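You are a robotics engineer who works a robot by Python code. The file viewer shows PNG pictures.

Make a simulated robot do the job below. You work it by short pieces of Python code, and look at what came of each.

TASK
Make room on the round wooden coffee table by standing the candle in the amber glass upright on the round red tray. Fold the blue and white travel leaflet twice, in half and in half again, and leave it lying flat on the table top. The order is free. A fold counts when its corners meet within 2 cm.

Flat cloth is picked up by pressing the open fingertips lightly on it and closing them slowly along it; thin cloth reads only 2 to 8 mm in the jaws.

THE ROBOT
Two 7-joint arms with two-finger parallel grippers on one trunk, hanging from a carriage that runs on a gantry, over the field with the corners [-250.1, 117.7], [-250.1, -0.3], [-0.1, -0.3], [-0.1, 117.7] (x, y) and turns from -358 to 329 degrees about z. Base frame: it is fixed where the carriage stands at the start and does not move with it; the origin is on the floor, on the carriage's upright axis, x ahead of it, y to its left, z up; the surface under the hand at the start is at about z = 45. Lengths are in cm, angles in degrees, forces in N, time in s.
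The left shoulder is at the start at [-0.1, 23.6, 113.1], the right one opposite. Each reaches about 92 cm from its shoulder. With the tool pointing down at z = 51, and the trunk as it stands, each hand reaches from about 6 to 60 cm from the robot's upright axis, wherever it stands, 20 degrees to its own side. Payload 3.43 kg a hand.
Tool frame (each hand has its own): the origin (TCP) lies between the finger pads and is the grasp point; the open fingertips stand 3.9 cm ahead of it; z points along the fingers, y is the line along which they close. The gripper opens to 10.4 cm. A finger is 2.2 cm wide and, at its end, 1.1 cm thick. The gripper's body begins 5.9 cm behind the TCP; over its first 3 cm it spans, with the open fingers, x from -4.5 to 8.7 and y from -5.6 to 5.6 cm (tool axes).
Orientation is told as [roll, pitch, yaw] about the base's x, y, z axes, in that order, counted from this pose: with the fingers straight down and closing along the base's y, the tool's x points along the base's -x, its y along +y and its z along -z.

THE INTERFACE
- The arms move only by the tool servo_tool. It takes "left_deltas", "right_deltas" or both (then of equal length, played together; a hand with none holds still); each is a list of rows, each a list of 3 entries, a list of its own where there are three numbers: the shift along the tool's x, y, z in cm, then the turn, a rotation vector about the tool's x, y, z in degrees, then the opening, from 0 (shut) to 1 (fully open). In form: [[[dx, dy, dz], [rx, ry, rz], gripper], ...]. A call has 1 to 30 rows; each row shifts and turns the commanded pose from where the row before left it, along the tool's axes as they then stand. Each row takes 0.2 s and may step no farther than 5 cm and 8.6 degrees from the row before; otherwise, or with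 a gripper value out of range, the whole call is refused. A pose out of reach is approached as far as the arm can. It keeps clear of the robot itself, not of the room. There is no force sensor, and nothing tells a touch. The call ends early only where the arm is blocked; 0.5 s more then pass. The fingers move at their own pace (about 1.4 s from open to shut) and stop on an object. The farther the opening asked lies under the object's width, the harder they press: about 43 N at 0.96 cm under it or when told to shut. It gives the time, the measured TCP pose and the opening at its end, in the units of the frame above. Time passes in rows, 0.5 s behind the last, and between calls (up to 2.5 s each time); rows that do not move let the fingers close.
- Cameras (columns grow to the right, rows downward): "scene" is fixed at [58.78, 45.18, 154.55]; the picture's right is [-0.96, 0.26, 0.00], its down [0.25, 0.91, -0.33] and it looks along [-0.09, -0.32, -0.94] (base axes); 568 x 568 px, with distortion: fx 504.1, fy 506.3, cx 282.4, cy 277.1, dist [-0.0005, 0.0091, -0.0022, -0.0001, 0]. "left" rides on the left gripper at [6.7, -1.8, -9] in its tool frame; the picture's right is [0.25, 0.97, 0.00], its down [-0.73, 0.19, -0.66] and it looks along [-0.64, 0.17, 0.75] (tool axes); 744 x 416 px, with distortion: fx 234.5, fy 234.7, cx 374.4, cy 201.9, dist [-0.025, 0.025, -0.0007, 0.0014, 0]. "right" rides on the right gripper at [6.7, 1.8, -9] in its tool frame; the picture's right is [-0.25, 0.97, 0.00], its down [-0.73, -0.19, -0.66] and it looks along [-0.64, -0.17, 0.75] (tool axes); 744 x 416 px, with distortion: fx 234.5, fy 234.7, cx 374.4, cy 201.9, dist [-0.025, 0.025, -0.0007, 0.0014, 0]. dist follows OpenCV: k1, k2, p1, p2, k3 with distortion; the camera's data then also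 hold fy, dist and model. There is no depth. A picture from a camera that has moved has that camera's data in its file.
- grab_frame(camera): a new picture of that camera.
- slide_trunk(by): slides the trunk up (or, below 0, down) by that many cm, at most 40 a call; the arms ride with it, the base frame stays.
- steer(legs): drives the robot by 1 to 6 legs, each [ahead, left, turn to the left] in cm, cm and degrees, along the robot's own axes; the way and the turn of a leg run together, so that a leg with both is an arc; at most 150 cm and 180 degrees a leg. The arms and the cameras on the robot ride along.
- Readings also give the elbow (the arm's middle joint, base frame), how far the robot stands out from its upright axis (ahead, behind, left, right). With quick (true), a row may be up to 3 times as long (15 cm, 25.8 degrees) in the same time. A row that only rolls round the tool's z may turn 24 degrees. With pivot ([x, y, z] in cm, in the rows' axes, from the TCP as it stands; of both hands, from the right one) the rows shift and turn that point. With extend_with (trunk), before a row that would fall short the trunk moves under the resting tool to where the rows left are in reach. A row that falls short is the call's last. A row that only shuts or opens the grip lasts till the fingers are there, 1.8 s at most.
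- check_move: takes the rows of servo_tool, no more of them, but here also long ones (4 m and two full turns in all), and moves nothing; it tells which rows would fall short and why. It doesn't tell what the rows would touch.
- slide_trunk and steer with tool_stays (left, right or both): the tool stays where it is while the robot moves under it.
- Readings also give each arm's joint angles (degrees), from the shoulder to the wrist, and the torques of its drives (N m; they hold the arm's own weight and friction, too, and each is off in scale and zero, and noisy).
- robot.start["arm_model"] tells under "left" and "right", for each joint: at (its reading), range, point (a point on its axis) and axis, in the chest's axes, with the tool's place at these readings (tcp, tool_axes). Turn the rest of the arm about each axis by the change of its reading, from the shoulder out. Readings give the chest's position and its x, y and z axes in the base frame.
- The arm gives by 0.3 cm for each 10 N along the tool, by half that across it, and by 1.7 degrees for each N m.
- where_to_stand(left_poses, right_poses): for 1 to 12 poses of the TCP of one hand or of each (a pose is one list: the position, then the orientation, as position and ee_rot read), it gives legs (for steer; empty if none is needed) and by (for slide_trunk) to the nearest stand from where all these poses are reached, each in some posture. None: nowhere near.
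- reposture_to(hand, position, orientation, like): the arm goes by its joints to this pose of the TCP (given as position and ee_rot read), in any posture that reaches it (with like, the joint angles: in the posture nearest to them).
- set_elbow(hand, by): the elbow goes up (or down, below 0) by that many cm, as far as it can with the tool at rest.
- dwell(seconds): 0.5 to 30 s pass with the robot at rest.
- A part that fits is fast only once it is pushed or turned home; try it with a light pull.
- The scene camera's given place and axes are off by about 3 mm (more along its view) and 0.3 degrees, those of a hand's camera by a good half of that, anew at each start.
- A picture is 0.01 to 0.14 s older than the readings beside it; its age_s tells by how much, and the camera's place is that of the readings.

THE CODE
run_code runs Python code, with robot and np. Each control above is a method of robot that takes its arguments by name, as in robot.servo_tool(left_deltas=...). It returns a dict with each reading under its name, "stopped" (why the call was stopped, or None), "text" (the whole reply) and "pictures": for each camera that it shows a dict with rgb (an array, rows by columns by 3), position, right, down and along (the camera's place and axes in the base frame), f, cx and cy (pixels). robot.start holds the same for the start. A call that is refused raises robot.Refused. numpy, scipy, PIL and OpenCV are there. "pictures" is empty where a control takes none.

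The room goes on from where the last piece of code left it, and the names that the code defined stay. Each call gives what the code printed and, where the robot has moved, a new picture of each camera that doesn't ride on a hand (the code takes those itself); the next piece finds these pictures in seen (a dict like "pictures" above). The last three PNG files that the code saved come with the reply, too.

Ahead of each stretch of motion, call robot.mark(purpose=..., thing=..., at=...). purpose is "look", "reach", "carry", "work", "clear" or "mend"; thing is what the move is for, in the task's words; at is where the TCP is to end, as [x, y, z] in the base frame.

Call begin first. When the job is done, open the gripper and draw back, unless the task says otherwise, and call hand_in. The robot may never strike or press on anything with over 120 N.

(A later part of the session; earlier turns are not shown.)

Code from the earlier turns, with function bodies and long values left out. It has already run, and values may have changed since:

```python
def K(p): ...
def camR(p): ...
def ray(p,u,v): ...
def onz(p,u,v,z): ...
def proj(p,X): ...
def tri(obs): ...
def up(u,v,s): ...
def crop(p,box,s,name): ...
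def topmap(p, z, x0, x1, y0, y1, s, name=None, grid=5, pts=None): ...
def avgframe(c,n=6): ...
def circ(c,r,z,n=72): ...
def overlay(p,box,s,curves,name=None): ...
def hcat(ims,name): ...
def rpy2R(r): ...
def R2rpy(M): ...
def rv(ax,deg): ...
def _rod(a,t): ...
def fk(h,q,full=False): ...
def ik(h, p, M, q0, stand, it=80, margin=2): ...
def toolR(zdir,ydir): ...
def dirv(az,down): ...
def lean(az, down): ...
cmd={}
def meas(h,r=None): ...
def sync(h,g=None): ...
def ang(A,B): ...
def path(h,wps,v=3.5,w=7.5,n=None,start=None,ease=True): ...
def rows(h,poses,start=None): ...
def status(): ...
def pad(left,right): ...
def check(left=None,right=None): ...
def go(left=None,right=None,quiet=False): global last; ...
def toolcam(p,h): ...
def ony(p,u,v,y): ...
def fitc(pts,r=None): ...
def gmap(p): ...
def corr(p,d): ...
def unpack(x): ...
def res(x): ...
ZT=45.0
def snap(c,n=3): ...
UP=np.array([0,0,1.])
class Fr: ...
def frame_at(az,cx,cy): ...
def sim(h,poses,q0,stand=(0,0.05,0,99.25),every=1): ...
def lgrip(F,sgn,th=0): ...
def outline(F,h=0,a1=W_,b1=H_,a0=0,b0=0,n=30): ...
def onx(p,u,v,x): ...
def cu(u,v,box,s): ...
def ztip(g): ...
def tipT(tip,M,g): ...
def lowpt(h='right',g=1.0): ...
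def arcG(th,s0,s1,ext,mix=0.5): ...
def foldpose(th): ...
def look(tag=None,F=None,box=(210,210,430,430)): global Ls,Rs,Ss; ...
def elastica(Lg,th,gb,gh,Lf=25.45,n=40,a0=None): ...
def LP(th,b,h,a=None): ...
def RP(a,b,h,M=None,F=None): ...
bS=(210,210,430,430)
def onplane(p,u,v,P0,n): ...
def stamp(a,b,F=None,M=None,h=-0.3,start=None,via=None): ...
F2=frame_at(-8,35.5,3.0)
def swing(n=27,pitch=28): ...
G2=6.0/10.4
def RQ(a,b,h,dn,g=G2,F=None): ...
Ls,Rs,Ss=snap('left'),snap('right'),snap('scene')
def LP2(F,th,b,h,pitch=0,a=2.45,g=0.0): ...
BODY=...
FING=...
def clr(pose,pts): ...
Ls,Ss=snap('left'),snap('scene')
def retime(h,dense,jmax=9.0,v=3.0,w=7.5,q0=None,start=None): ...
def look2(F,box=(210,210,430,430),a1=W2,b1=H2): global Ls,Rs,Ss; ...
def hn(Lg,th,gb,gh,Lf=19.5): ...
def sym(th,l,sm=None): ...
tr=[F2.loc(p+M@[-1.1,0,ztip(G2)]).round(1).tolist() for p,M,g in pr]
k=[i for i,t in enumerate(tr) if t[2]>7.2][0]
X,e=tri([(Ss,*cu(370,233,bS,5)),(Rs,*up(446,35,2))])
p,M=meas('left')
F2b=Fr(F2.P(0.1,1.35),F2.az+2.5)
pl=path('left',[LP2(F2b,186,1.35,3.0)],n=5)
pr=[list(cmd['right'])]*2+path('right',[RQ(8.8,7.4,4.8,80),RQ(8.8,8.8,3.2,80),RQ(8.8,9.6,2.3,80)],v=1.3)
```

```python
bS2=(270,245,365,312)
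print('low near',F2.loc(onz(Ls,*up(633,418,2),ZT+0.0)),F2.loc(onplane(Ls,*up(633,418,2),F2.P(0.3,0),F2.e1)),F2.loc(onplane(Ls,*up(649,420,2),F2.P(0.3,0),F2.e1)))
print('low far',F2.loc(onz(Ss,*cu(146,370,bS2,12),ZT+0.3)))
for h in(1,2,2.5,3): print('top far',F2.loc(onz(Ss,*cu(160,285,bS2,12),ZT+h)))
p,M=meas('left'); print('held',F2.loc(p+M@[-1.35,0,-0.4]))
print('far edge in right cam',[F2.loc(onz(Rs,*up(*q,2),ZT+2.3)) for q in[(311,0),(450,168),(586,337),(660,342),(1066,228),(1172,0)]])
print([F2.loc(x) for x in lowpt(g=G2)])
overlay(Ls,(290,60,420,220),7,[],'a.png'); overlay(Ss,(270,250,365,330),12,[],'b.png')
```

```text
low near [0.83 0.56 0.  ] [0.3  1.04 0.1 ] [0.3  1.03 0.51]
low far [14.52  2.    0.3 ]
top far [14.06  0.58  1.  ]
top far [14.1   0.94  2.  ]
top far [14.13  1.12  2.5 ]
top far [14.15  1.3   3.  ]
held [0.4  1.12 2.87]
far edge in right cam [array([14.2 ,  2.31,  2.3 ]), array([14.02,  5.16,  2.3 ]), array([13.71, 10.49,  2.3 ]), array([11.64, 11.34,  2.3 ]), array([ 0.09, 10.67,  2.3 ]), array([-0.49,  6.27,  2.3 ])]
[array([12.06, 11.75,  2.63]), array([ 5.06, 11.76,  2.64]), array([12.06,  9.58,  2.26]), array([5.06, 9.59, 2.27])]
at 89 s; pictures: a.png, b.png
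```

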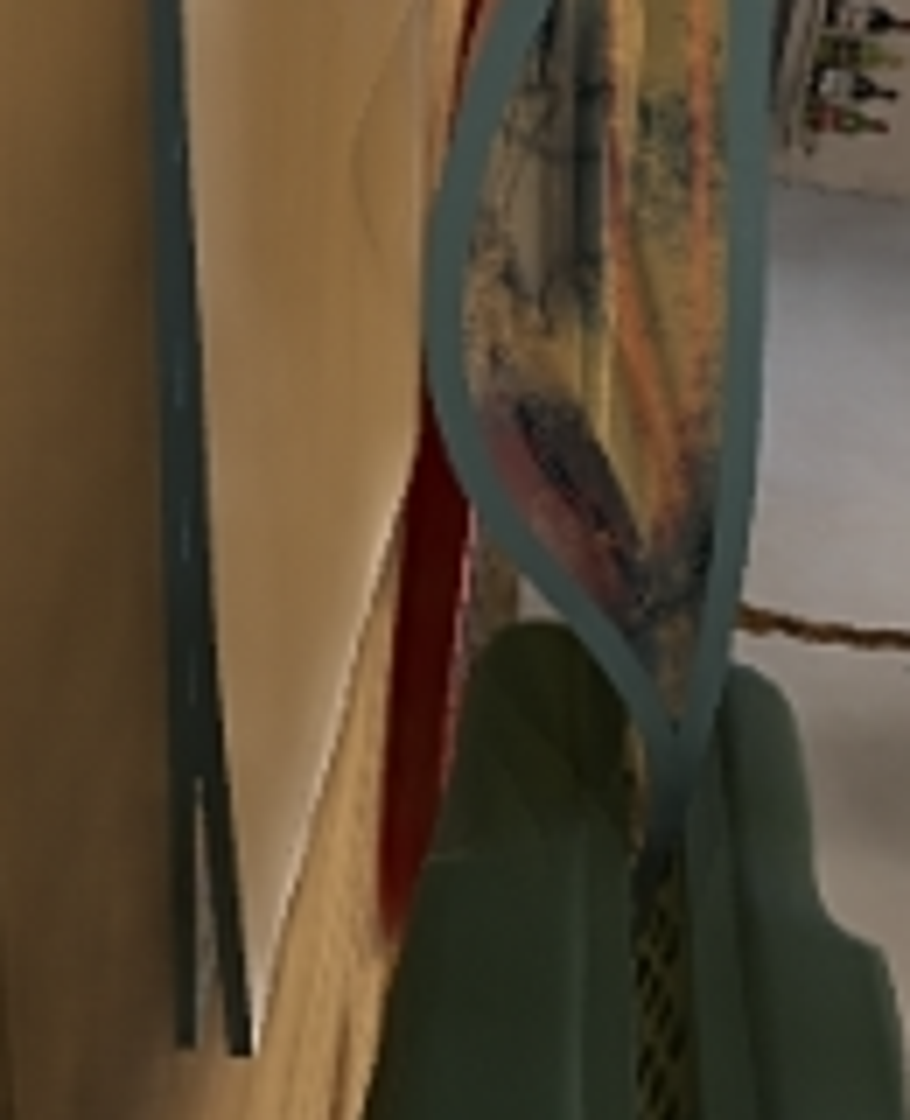

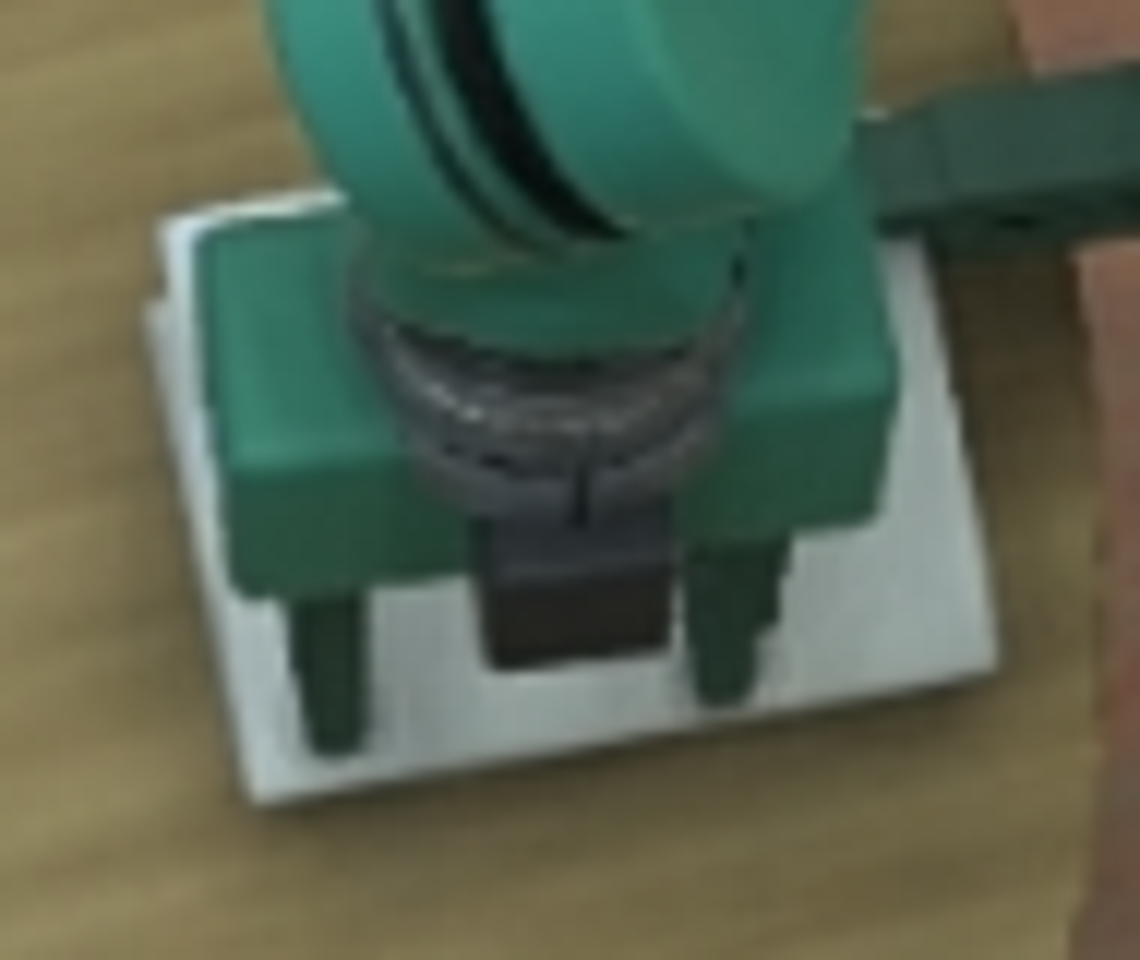

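```python
F2c=Fr(F2.P(0.4,1.04),F2.az+3.7)
F2d=Fr(F2.P(0.1,1.75),F2.az+4.0)
pl=path('left',[LP2(F2d,180,1.35,2.5)],n=4)
pr=path('right',[RQ(8.8,9.1,1.6,80,F=F2c),RQ(8.9,9.6,1.0,80,F=F2c)],n=4,ease=False)+[list(RQ(8.9,9.75,h,80,F=F2c)) for h in(0.6,0.3,0.1,0.0)]
print([(clr(p,BODY),clr(p,FING)) for p in pl])
go(left=pl,right=pr); print([F2c.loc(x) for x in lowpt(g=G2)]); look2(F2c,b1=11)
overlay(Ss,(270,250,365,330),12,[],'c.png')
```

```text
[(1.6, 1.2), (1.6, 1.0), (1.6, 0.9), (1.6, 0.9)]
left pos [35.33 11.55 47.51] err [ 0.17 -0.26  0.01] rot err [ 0.21  0.09 -0.1 ] open 0.15 q [-36.7, -31.8, 0.5, 92.0, 39.7, 49.5, -147.4] tau [-0.77, -0.9, 7.59, 9.5, -1.08, 0.39, 0.01]
right pos [44.49 19.45 48.6 ] err [-0.03  0.11  0.34] rot err [-0.51 -0.06 -0.02] open 5.99 q [-42.0, 25.4, 29.6, 27.8, 33.7, -90.6, -18.1] tau [0.02, 15.42, 17.72, 9.32, 0.02, 0.43, -0.08]
t 90.9 chest [0.19, -0.07, 98.97] stopped None
[array([12.37, 12.  ,  0.71]), array([ 5.37, 12.  ,  0.7 ]), array([12.37,  9.83,  0.35]), array([5.37, 9.83, 0.34])]
at 91 s; pictures: scene, a.png, b.png, c.png
```

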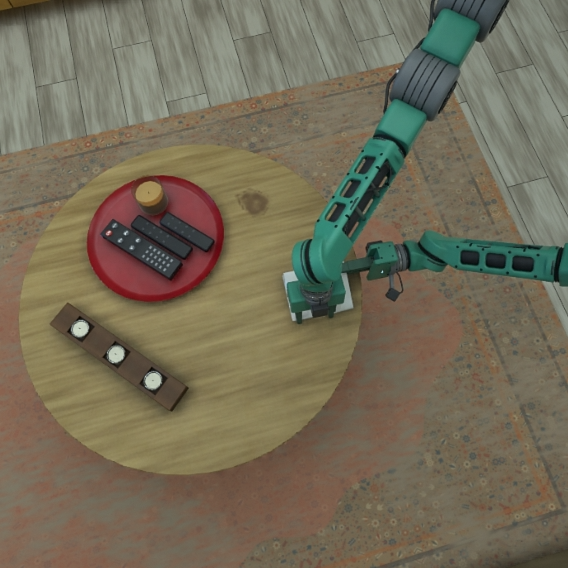

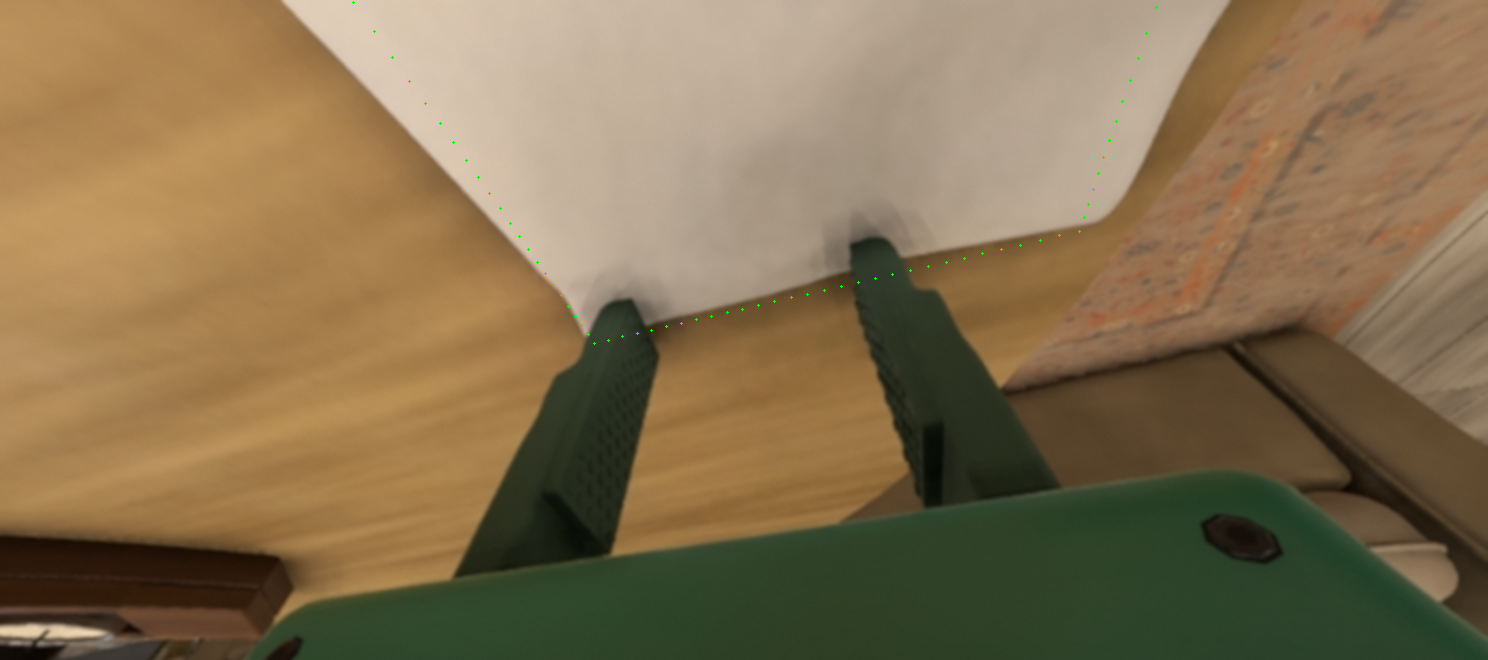

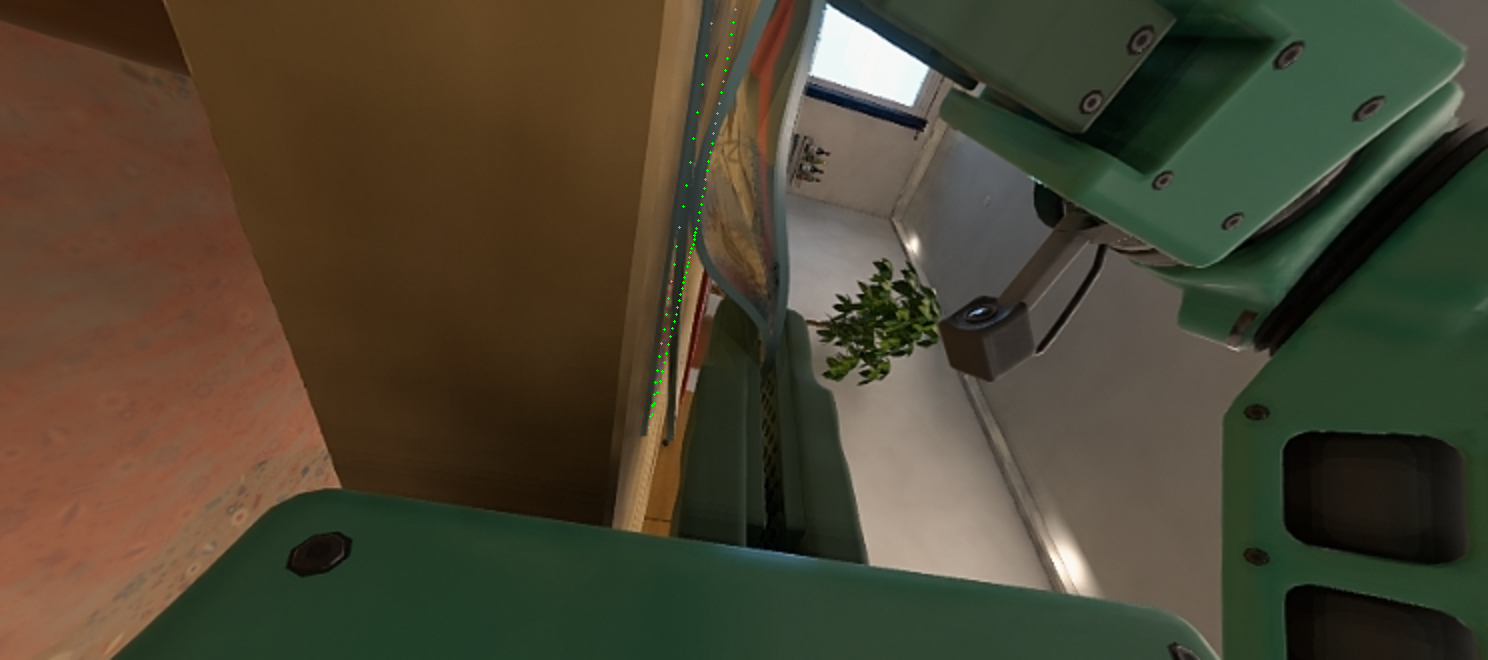

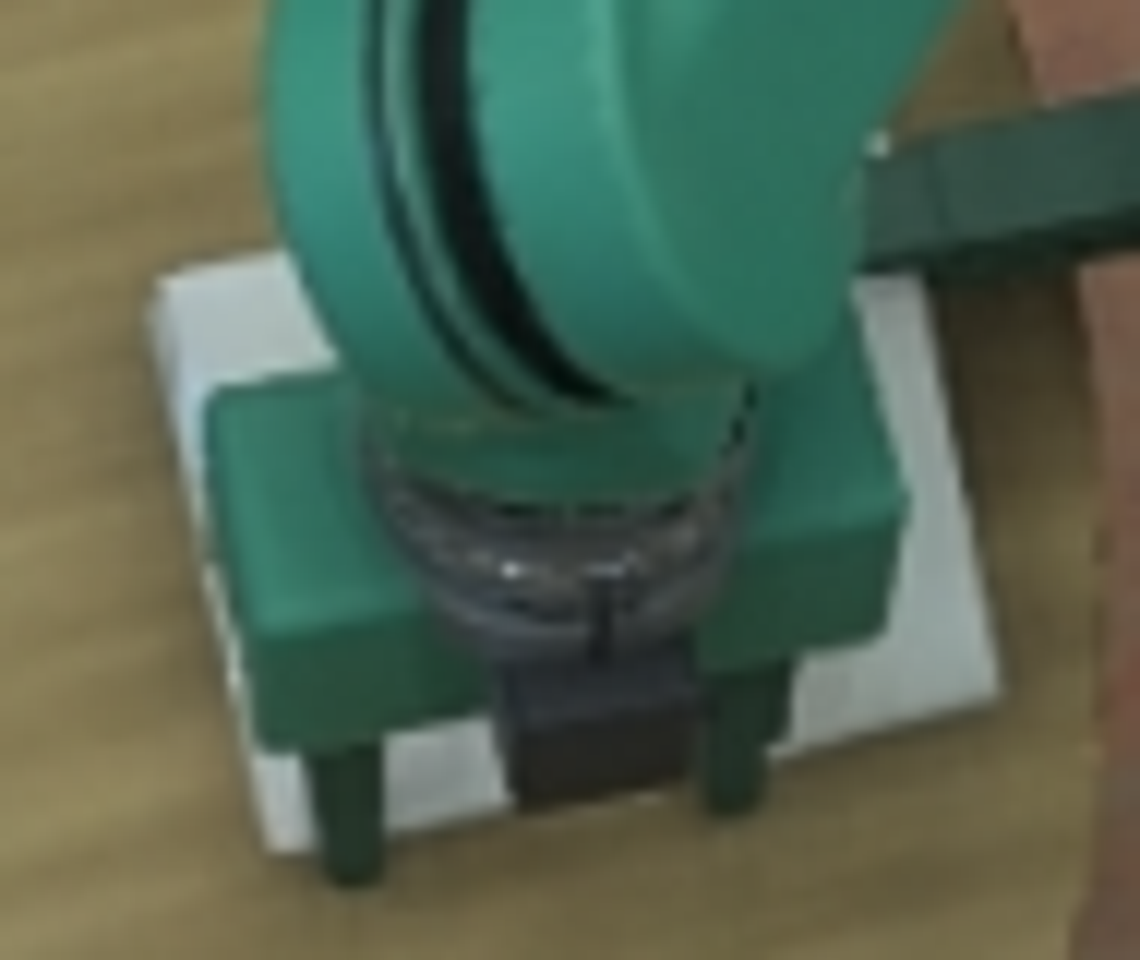

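```python
go(right=path('right',[RQ(8.9,9.75,-0.2,80,F=F2c)],n=2),quiet=True)
p0,M0,_=cmd['left']
pe=p0-5.0*F2d.e1+0.5*UP
robot.mark(purpose='clear',thing='travel leaflet',at=pe.round(1).tolist())
pl=[[p0,M0,0.09]]+path('left',[(p0+0.25*UP-1.0*F2d.e1,M0,0.09),(pe,M0,0.09)],v=1.5,start=[p0,M0,0.09])
go(left=pl); print([F2c.loc(x) for x in lowpt(g=G2)]); look2(F2c,b1=11)
overlay(Ss,(270,250,365,330),12,[],'c.png')
```

```text
left pos [30.42 11.95 47.95] err [ 0.24 -0.21 -0.05] rot err [ 0.3  -0.02 -0.1 ] open 0.93 q [-48.4, -38.2, 0.4, 96.2, 45.4, 61.2, -155.6] tau [-1.86, -2.29, 6.13, 8.56, -0.83, 0.62, -0.01]
right pos [44.51 19.49 48.48] err [-0.01  0.15  0.42] rot err [-0.51 -0.16  0.07] open 5.99 q [-42.1, 25.6, 29.4, 27.7, 33.5, -90.3, -18.2] tau [-0.01, 12.57, 15.41, 8.33, 0.15, 0.21, -0.03]
t 93.9 chest [0.18, -0.11, 98.96] stopped None
[array([12.39, 12.04,  0.6 ]), array([ 5.39, 12.04,  0.57]), array([12.4 ,  9.88,  0.24]), array([5.4 , 9.87, 0.21])]
at 94 s; pictures: scene, a.png, b.png, c.png
```

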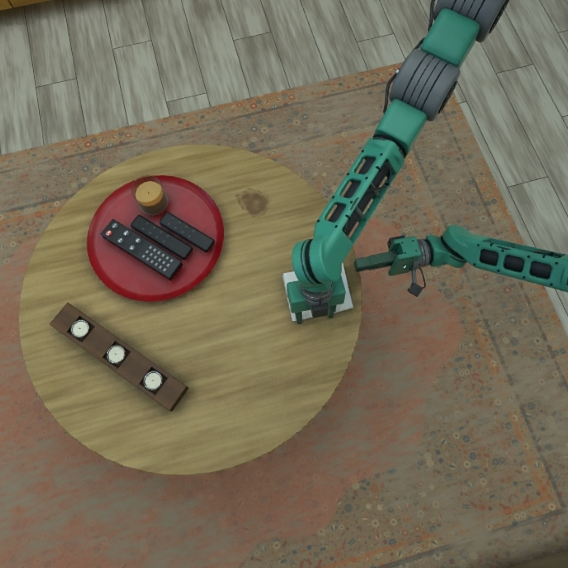

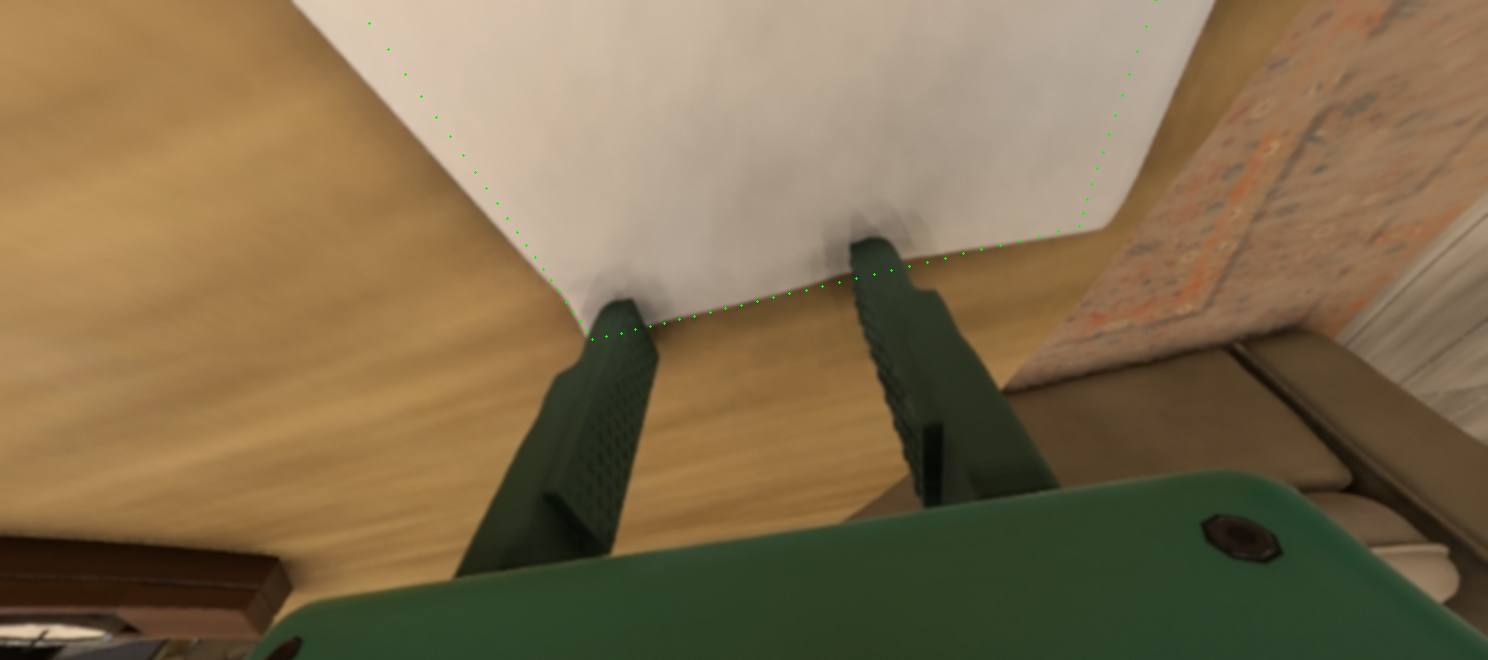

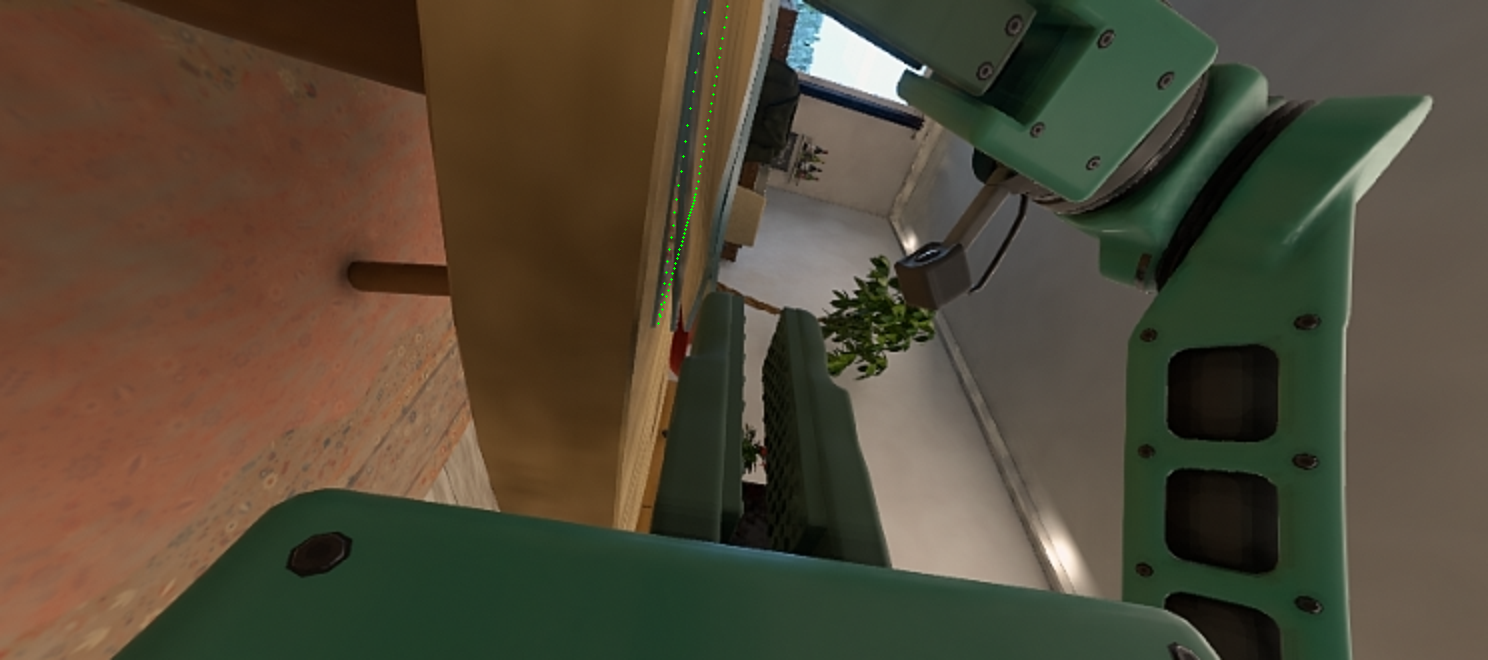

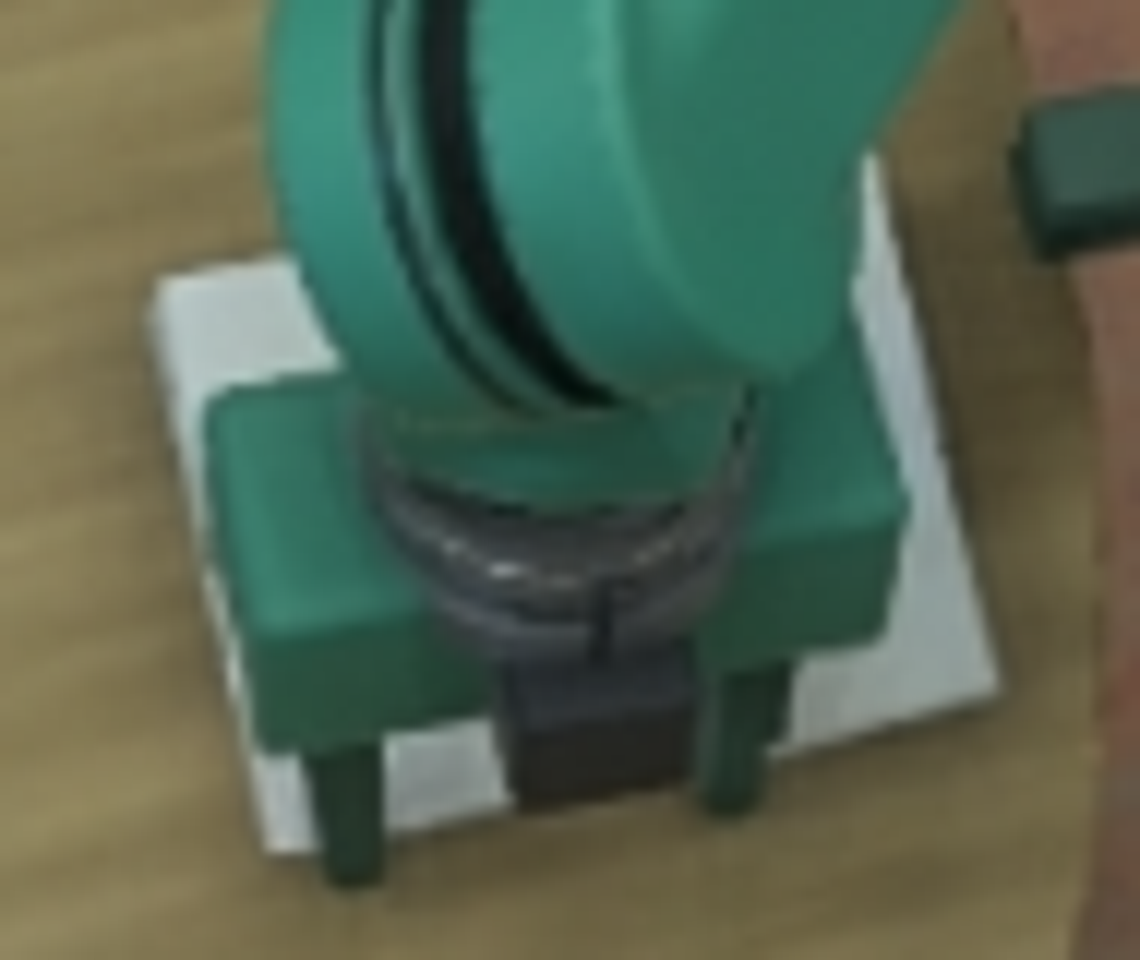

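```python
print('nose',[F2c.loc(onz(Rs,*up(*q,2),ZT+h)) for q,h in[((650,327),.4),((750,304),.5),((845,274),.4),((910,259),.4),((1000,243),.7),((1105,226),1.0)]])
for uv in[(657,326),(678,329),(705,300),(715,270),(740,160),(772,10)]: print('edge',F2c.loc(onplane(Ls,*up(*uv,2),F2c.A,F2c.e1)))
def stamp2(a,b,h=-0.2,start=None,via=None):
    w=([RQ(*via,80,F=F2c)] if via else [])+[RQ(a,b,1.4,80,F=F2c)]
    return path('right',w,v=2.0,start=start,ease=False)+[list(RQ(a,b,x,80,F=F2c)) for x in(0.7,0.2,h,h)]
robot.mark(purpose='work',thing='travel leaflet',at=RQ(4.9,9.8,0.2,80,F=F2c)[0].round(1).tolist())
pr=[list(RQ(8.9,9.75,0.7,80,F=F2c)),list(RQ(8.5,9.65,1.8,80,F=F2c))]
pr+=stamp2(4.9,9.7,start=pr[-1],via=(6.3,9.5,2.4))
go(right=pr); print([F2c.loc(x) for x in lowpt(g=G2)]); look2(F2c,b1=11)
overlay(Ss,(270,250,365,330),12,[],'c.png')
```

```text
nose [array([11.9 , 10.88,  0.4 ]), array([ 8.8 , 10.82,  0.5 ]), array([ 6.07, 10.63,  0.4 ]), array([ 4.33, 10.63,  0.4 ]), array([ 2.17, 10.56,  0.7 ]), array([-0.11, 10.55,  1.  ])]
edge [-0.   -0.12  0.18]
edge [-0.   -0.06  0.89]
edge [0.   1.25 1.58]
edge [-0.    2.35  1.69]
edge [0.   5.59 1.71]
edge [0.   8.76 1.68]
left pos [30.26 11.86 47.99] err [ 0.08 -0.3  -0.01] rot err [ 0.3  -0.02 -0.1 ] open 0.93 q [-48.4, -38.1, 0.4, 96.2, 45.4, 61.2, -155.6] tau [-1.22, -2.78, 6.15, 8.28, -0.89, 0.56, 0.02]
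right pos [40.53 19.62 48.43] err [0.01 0.03 0.37] rot err [-0.43 -0.36 -0.07] open 5.99 q [-45.0, 15.0, 36.9, 33.7, 34.3, -93.5, -13.6] tau [0.34, 12.47, 15.52, 8.1, 0.1, 0.48, -0.03]
t 95.8 chest [0.02, -0.15, 98.75] stopped None
[array([ 8.43, 11.87,  0.56]), array([ 1.43, 11.88,  0.52]), array([8.43, 9.7 , 0.2 ]), array([1.43, 9.71, 0.15])]
at 96 s; pictures: scene, a.png, b.png, c.png
```

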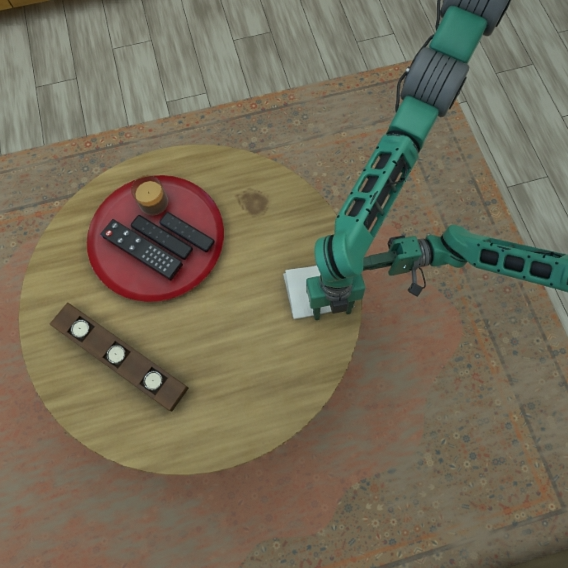

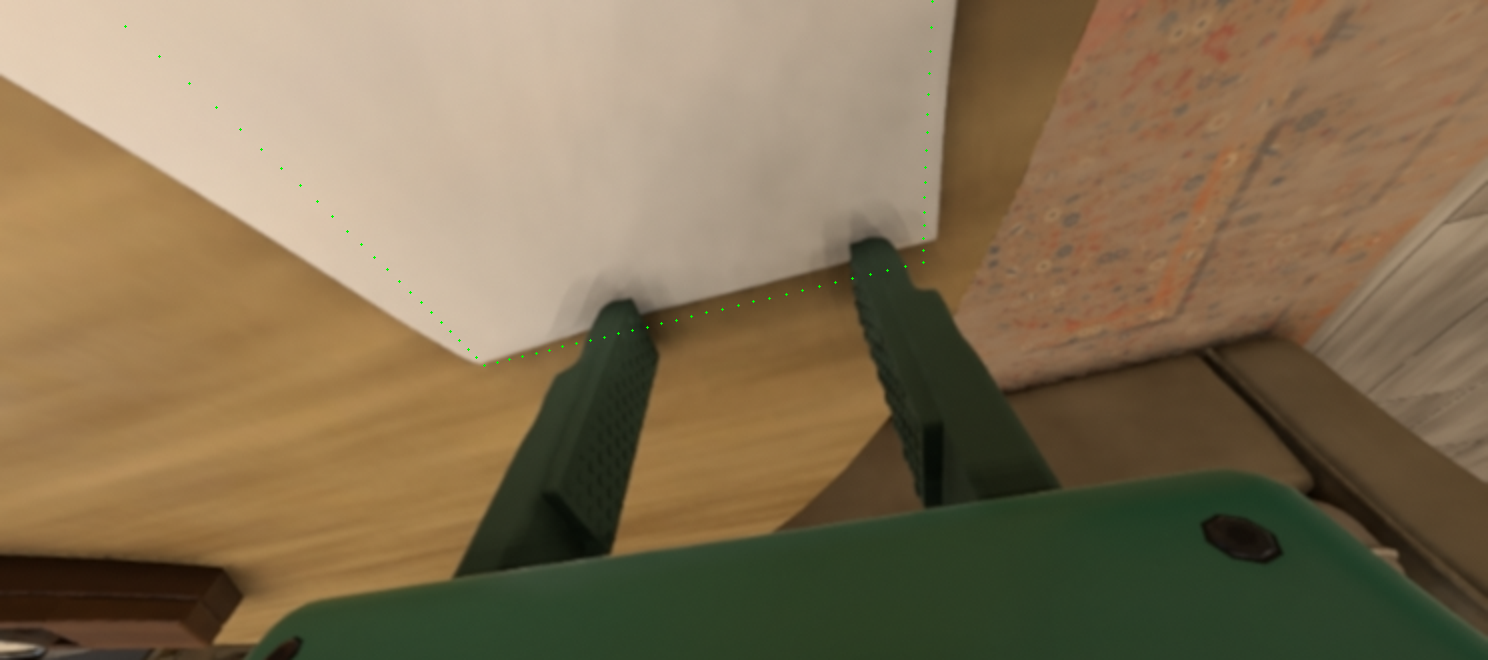

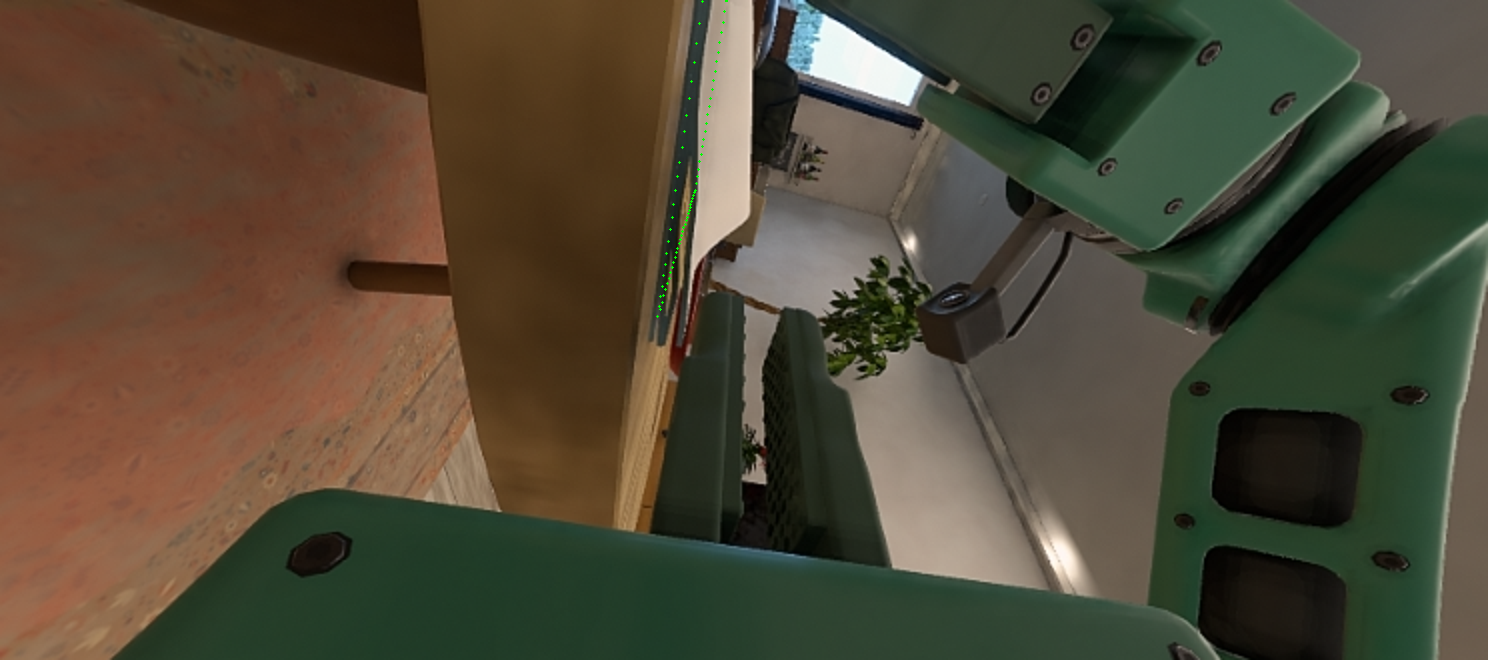

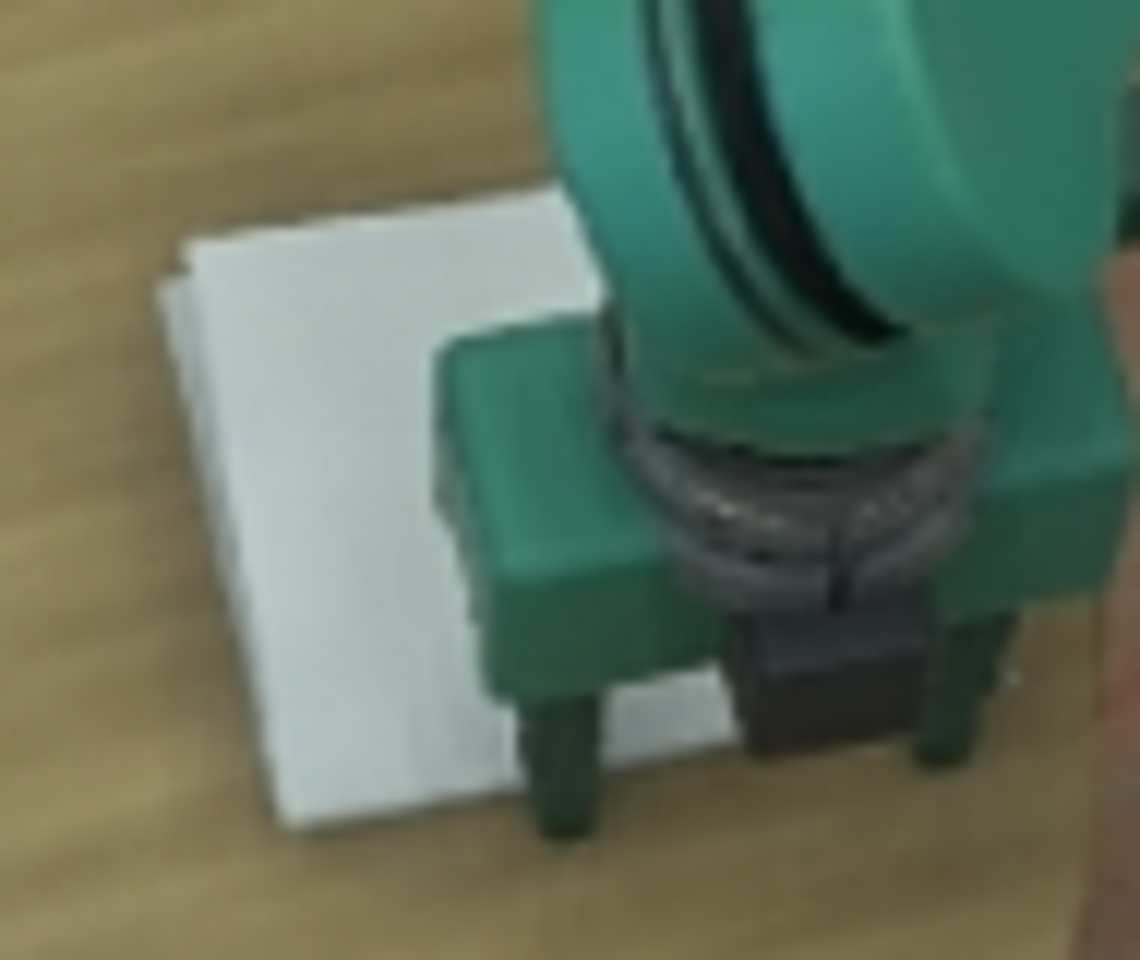

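```python
bS3=(270,250,365,330)
X,e=tri([(Ss,*cu(185,243,bS3,12)),(Ls,*up(750,215,2))]); print('top far',F2c.loc(X),e)
print('low far',F2c.loc(onz(Ss,*cu(157,290,bS3,12),ZT+.3)))
print('far nose',F2c.loc(onz(Ss,*cu(283,828,bS3,12),ZT+.5)),F2c.loc(onz(Rs,*up(478,363,2),ZT+.6)),[(F2c.loc(x),e) for x,e in[tri([(Ss,*cu(283,828,bS3,12)),(Rs,*up(478,363,2))])]])
print('nose',[F2c.loc(onz(Rs,*up(*q,2),ZT+h)) for q,h in[((580,333),.4),((650,312),.4),((750,286),.4),((845,261),.4),((936,238),.4)]])
for uv in[(652,340),(662,345),(681,345)]: print('edge',F2c.loc(onplane(Ls,*up(*uv,2),F2c.P(-0.3,0),F2c.e1)))
overlay(Ls,(300,0,400,190),6,[],'a.png')
```

```text
top far [13.32 -0.21  3.47] [0.19, 0.19]
low far [13.86 -0.31  0.3 ]
far nose [13.64 10.58  0.5 ] [13.62 10.56  0.6 ] [(array([13.65, 10.59,  0.57]), [0.01, 0.01])]
nose [array([10.07, 10.51,  0.4 ]), array([ 7.74, 10.36,  0.4 ]), array([ 4.72, 10.3 ,  0.4 ]), array([ 2.08, 10.23,  0.4 ]), array([-0.27, 10.19,  0.4 ])]
edge [-0.3  -0.82  0.15]
edge [-0.3  -0.94  0.52]
edge [-0.3  -0.78  1.16]
at 96 s; pictures: a.png
```

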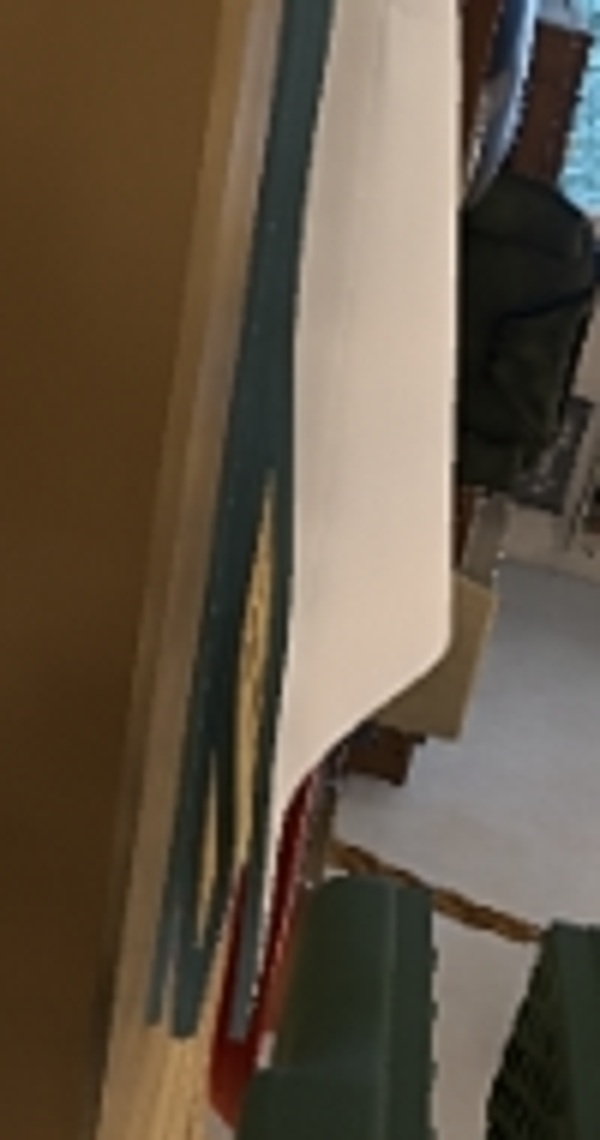

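```python
pr=[list(RQ(4.9,9.7,0.7,80,F=F2c))]
pr+=path('right',[RQ(5.6,9.6,2.0,80,F=F2c,g=0.5),RQ(9.5,9.3,2.9,82,F=F2c,g=0.15),RQ(12.6,9.2,2.4,83,F=F2c,g=0.0)],v=1.8,start=pr[-1])
check(right=pr+[list(RQ(12.6,9.2,-0.6,83,F=F2c,g=0))])
robot.mark(purpose='work',thing='travel leaflet',at=RQ(12.6,9.2,0.2,83,F=F2c,g=0)[0].round(1).tolist())
go(right=pr); look2(F2c,b1=11)
overlay(Ls,(300,0,440,190),6,[],'b.png')
overlay(Ss,(270,250,365,330),12,[],'c.png')
```

```text
every row is in reach
left pos [30.3  11.88 48.  ] err [ 0.12 -0.28  0.  ] rot err [ 0.2  -0.01 -0.1 ] open 0.93 q [-48.4, -38.1, 0.4, 96.2, 45.4, 61.2, -155.6] tau [-0.14, -3.14, 6.53, 8.82, -0.93, 0.44, -0.03]
right pos [47.96 18.81 49.5 ] err [-0.23 -0.   -0.07] rot err [-0.11 -0.19 -0.02] open 0.0 q [-40.0, 38.1, 21.5, 20.3, 31.5, -89.5, -20.4] tau [-0.83, 17.96, 21.31, 12.13, 0.01, 0.12, 0.04]
t 97.7 chest [0.05, -0.13, 98.73] stopped None
at 98 s; pictures: scene, a.png, b.png, c.png
```

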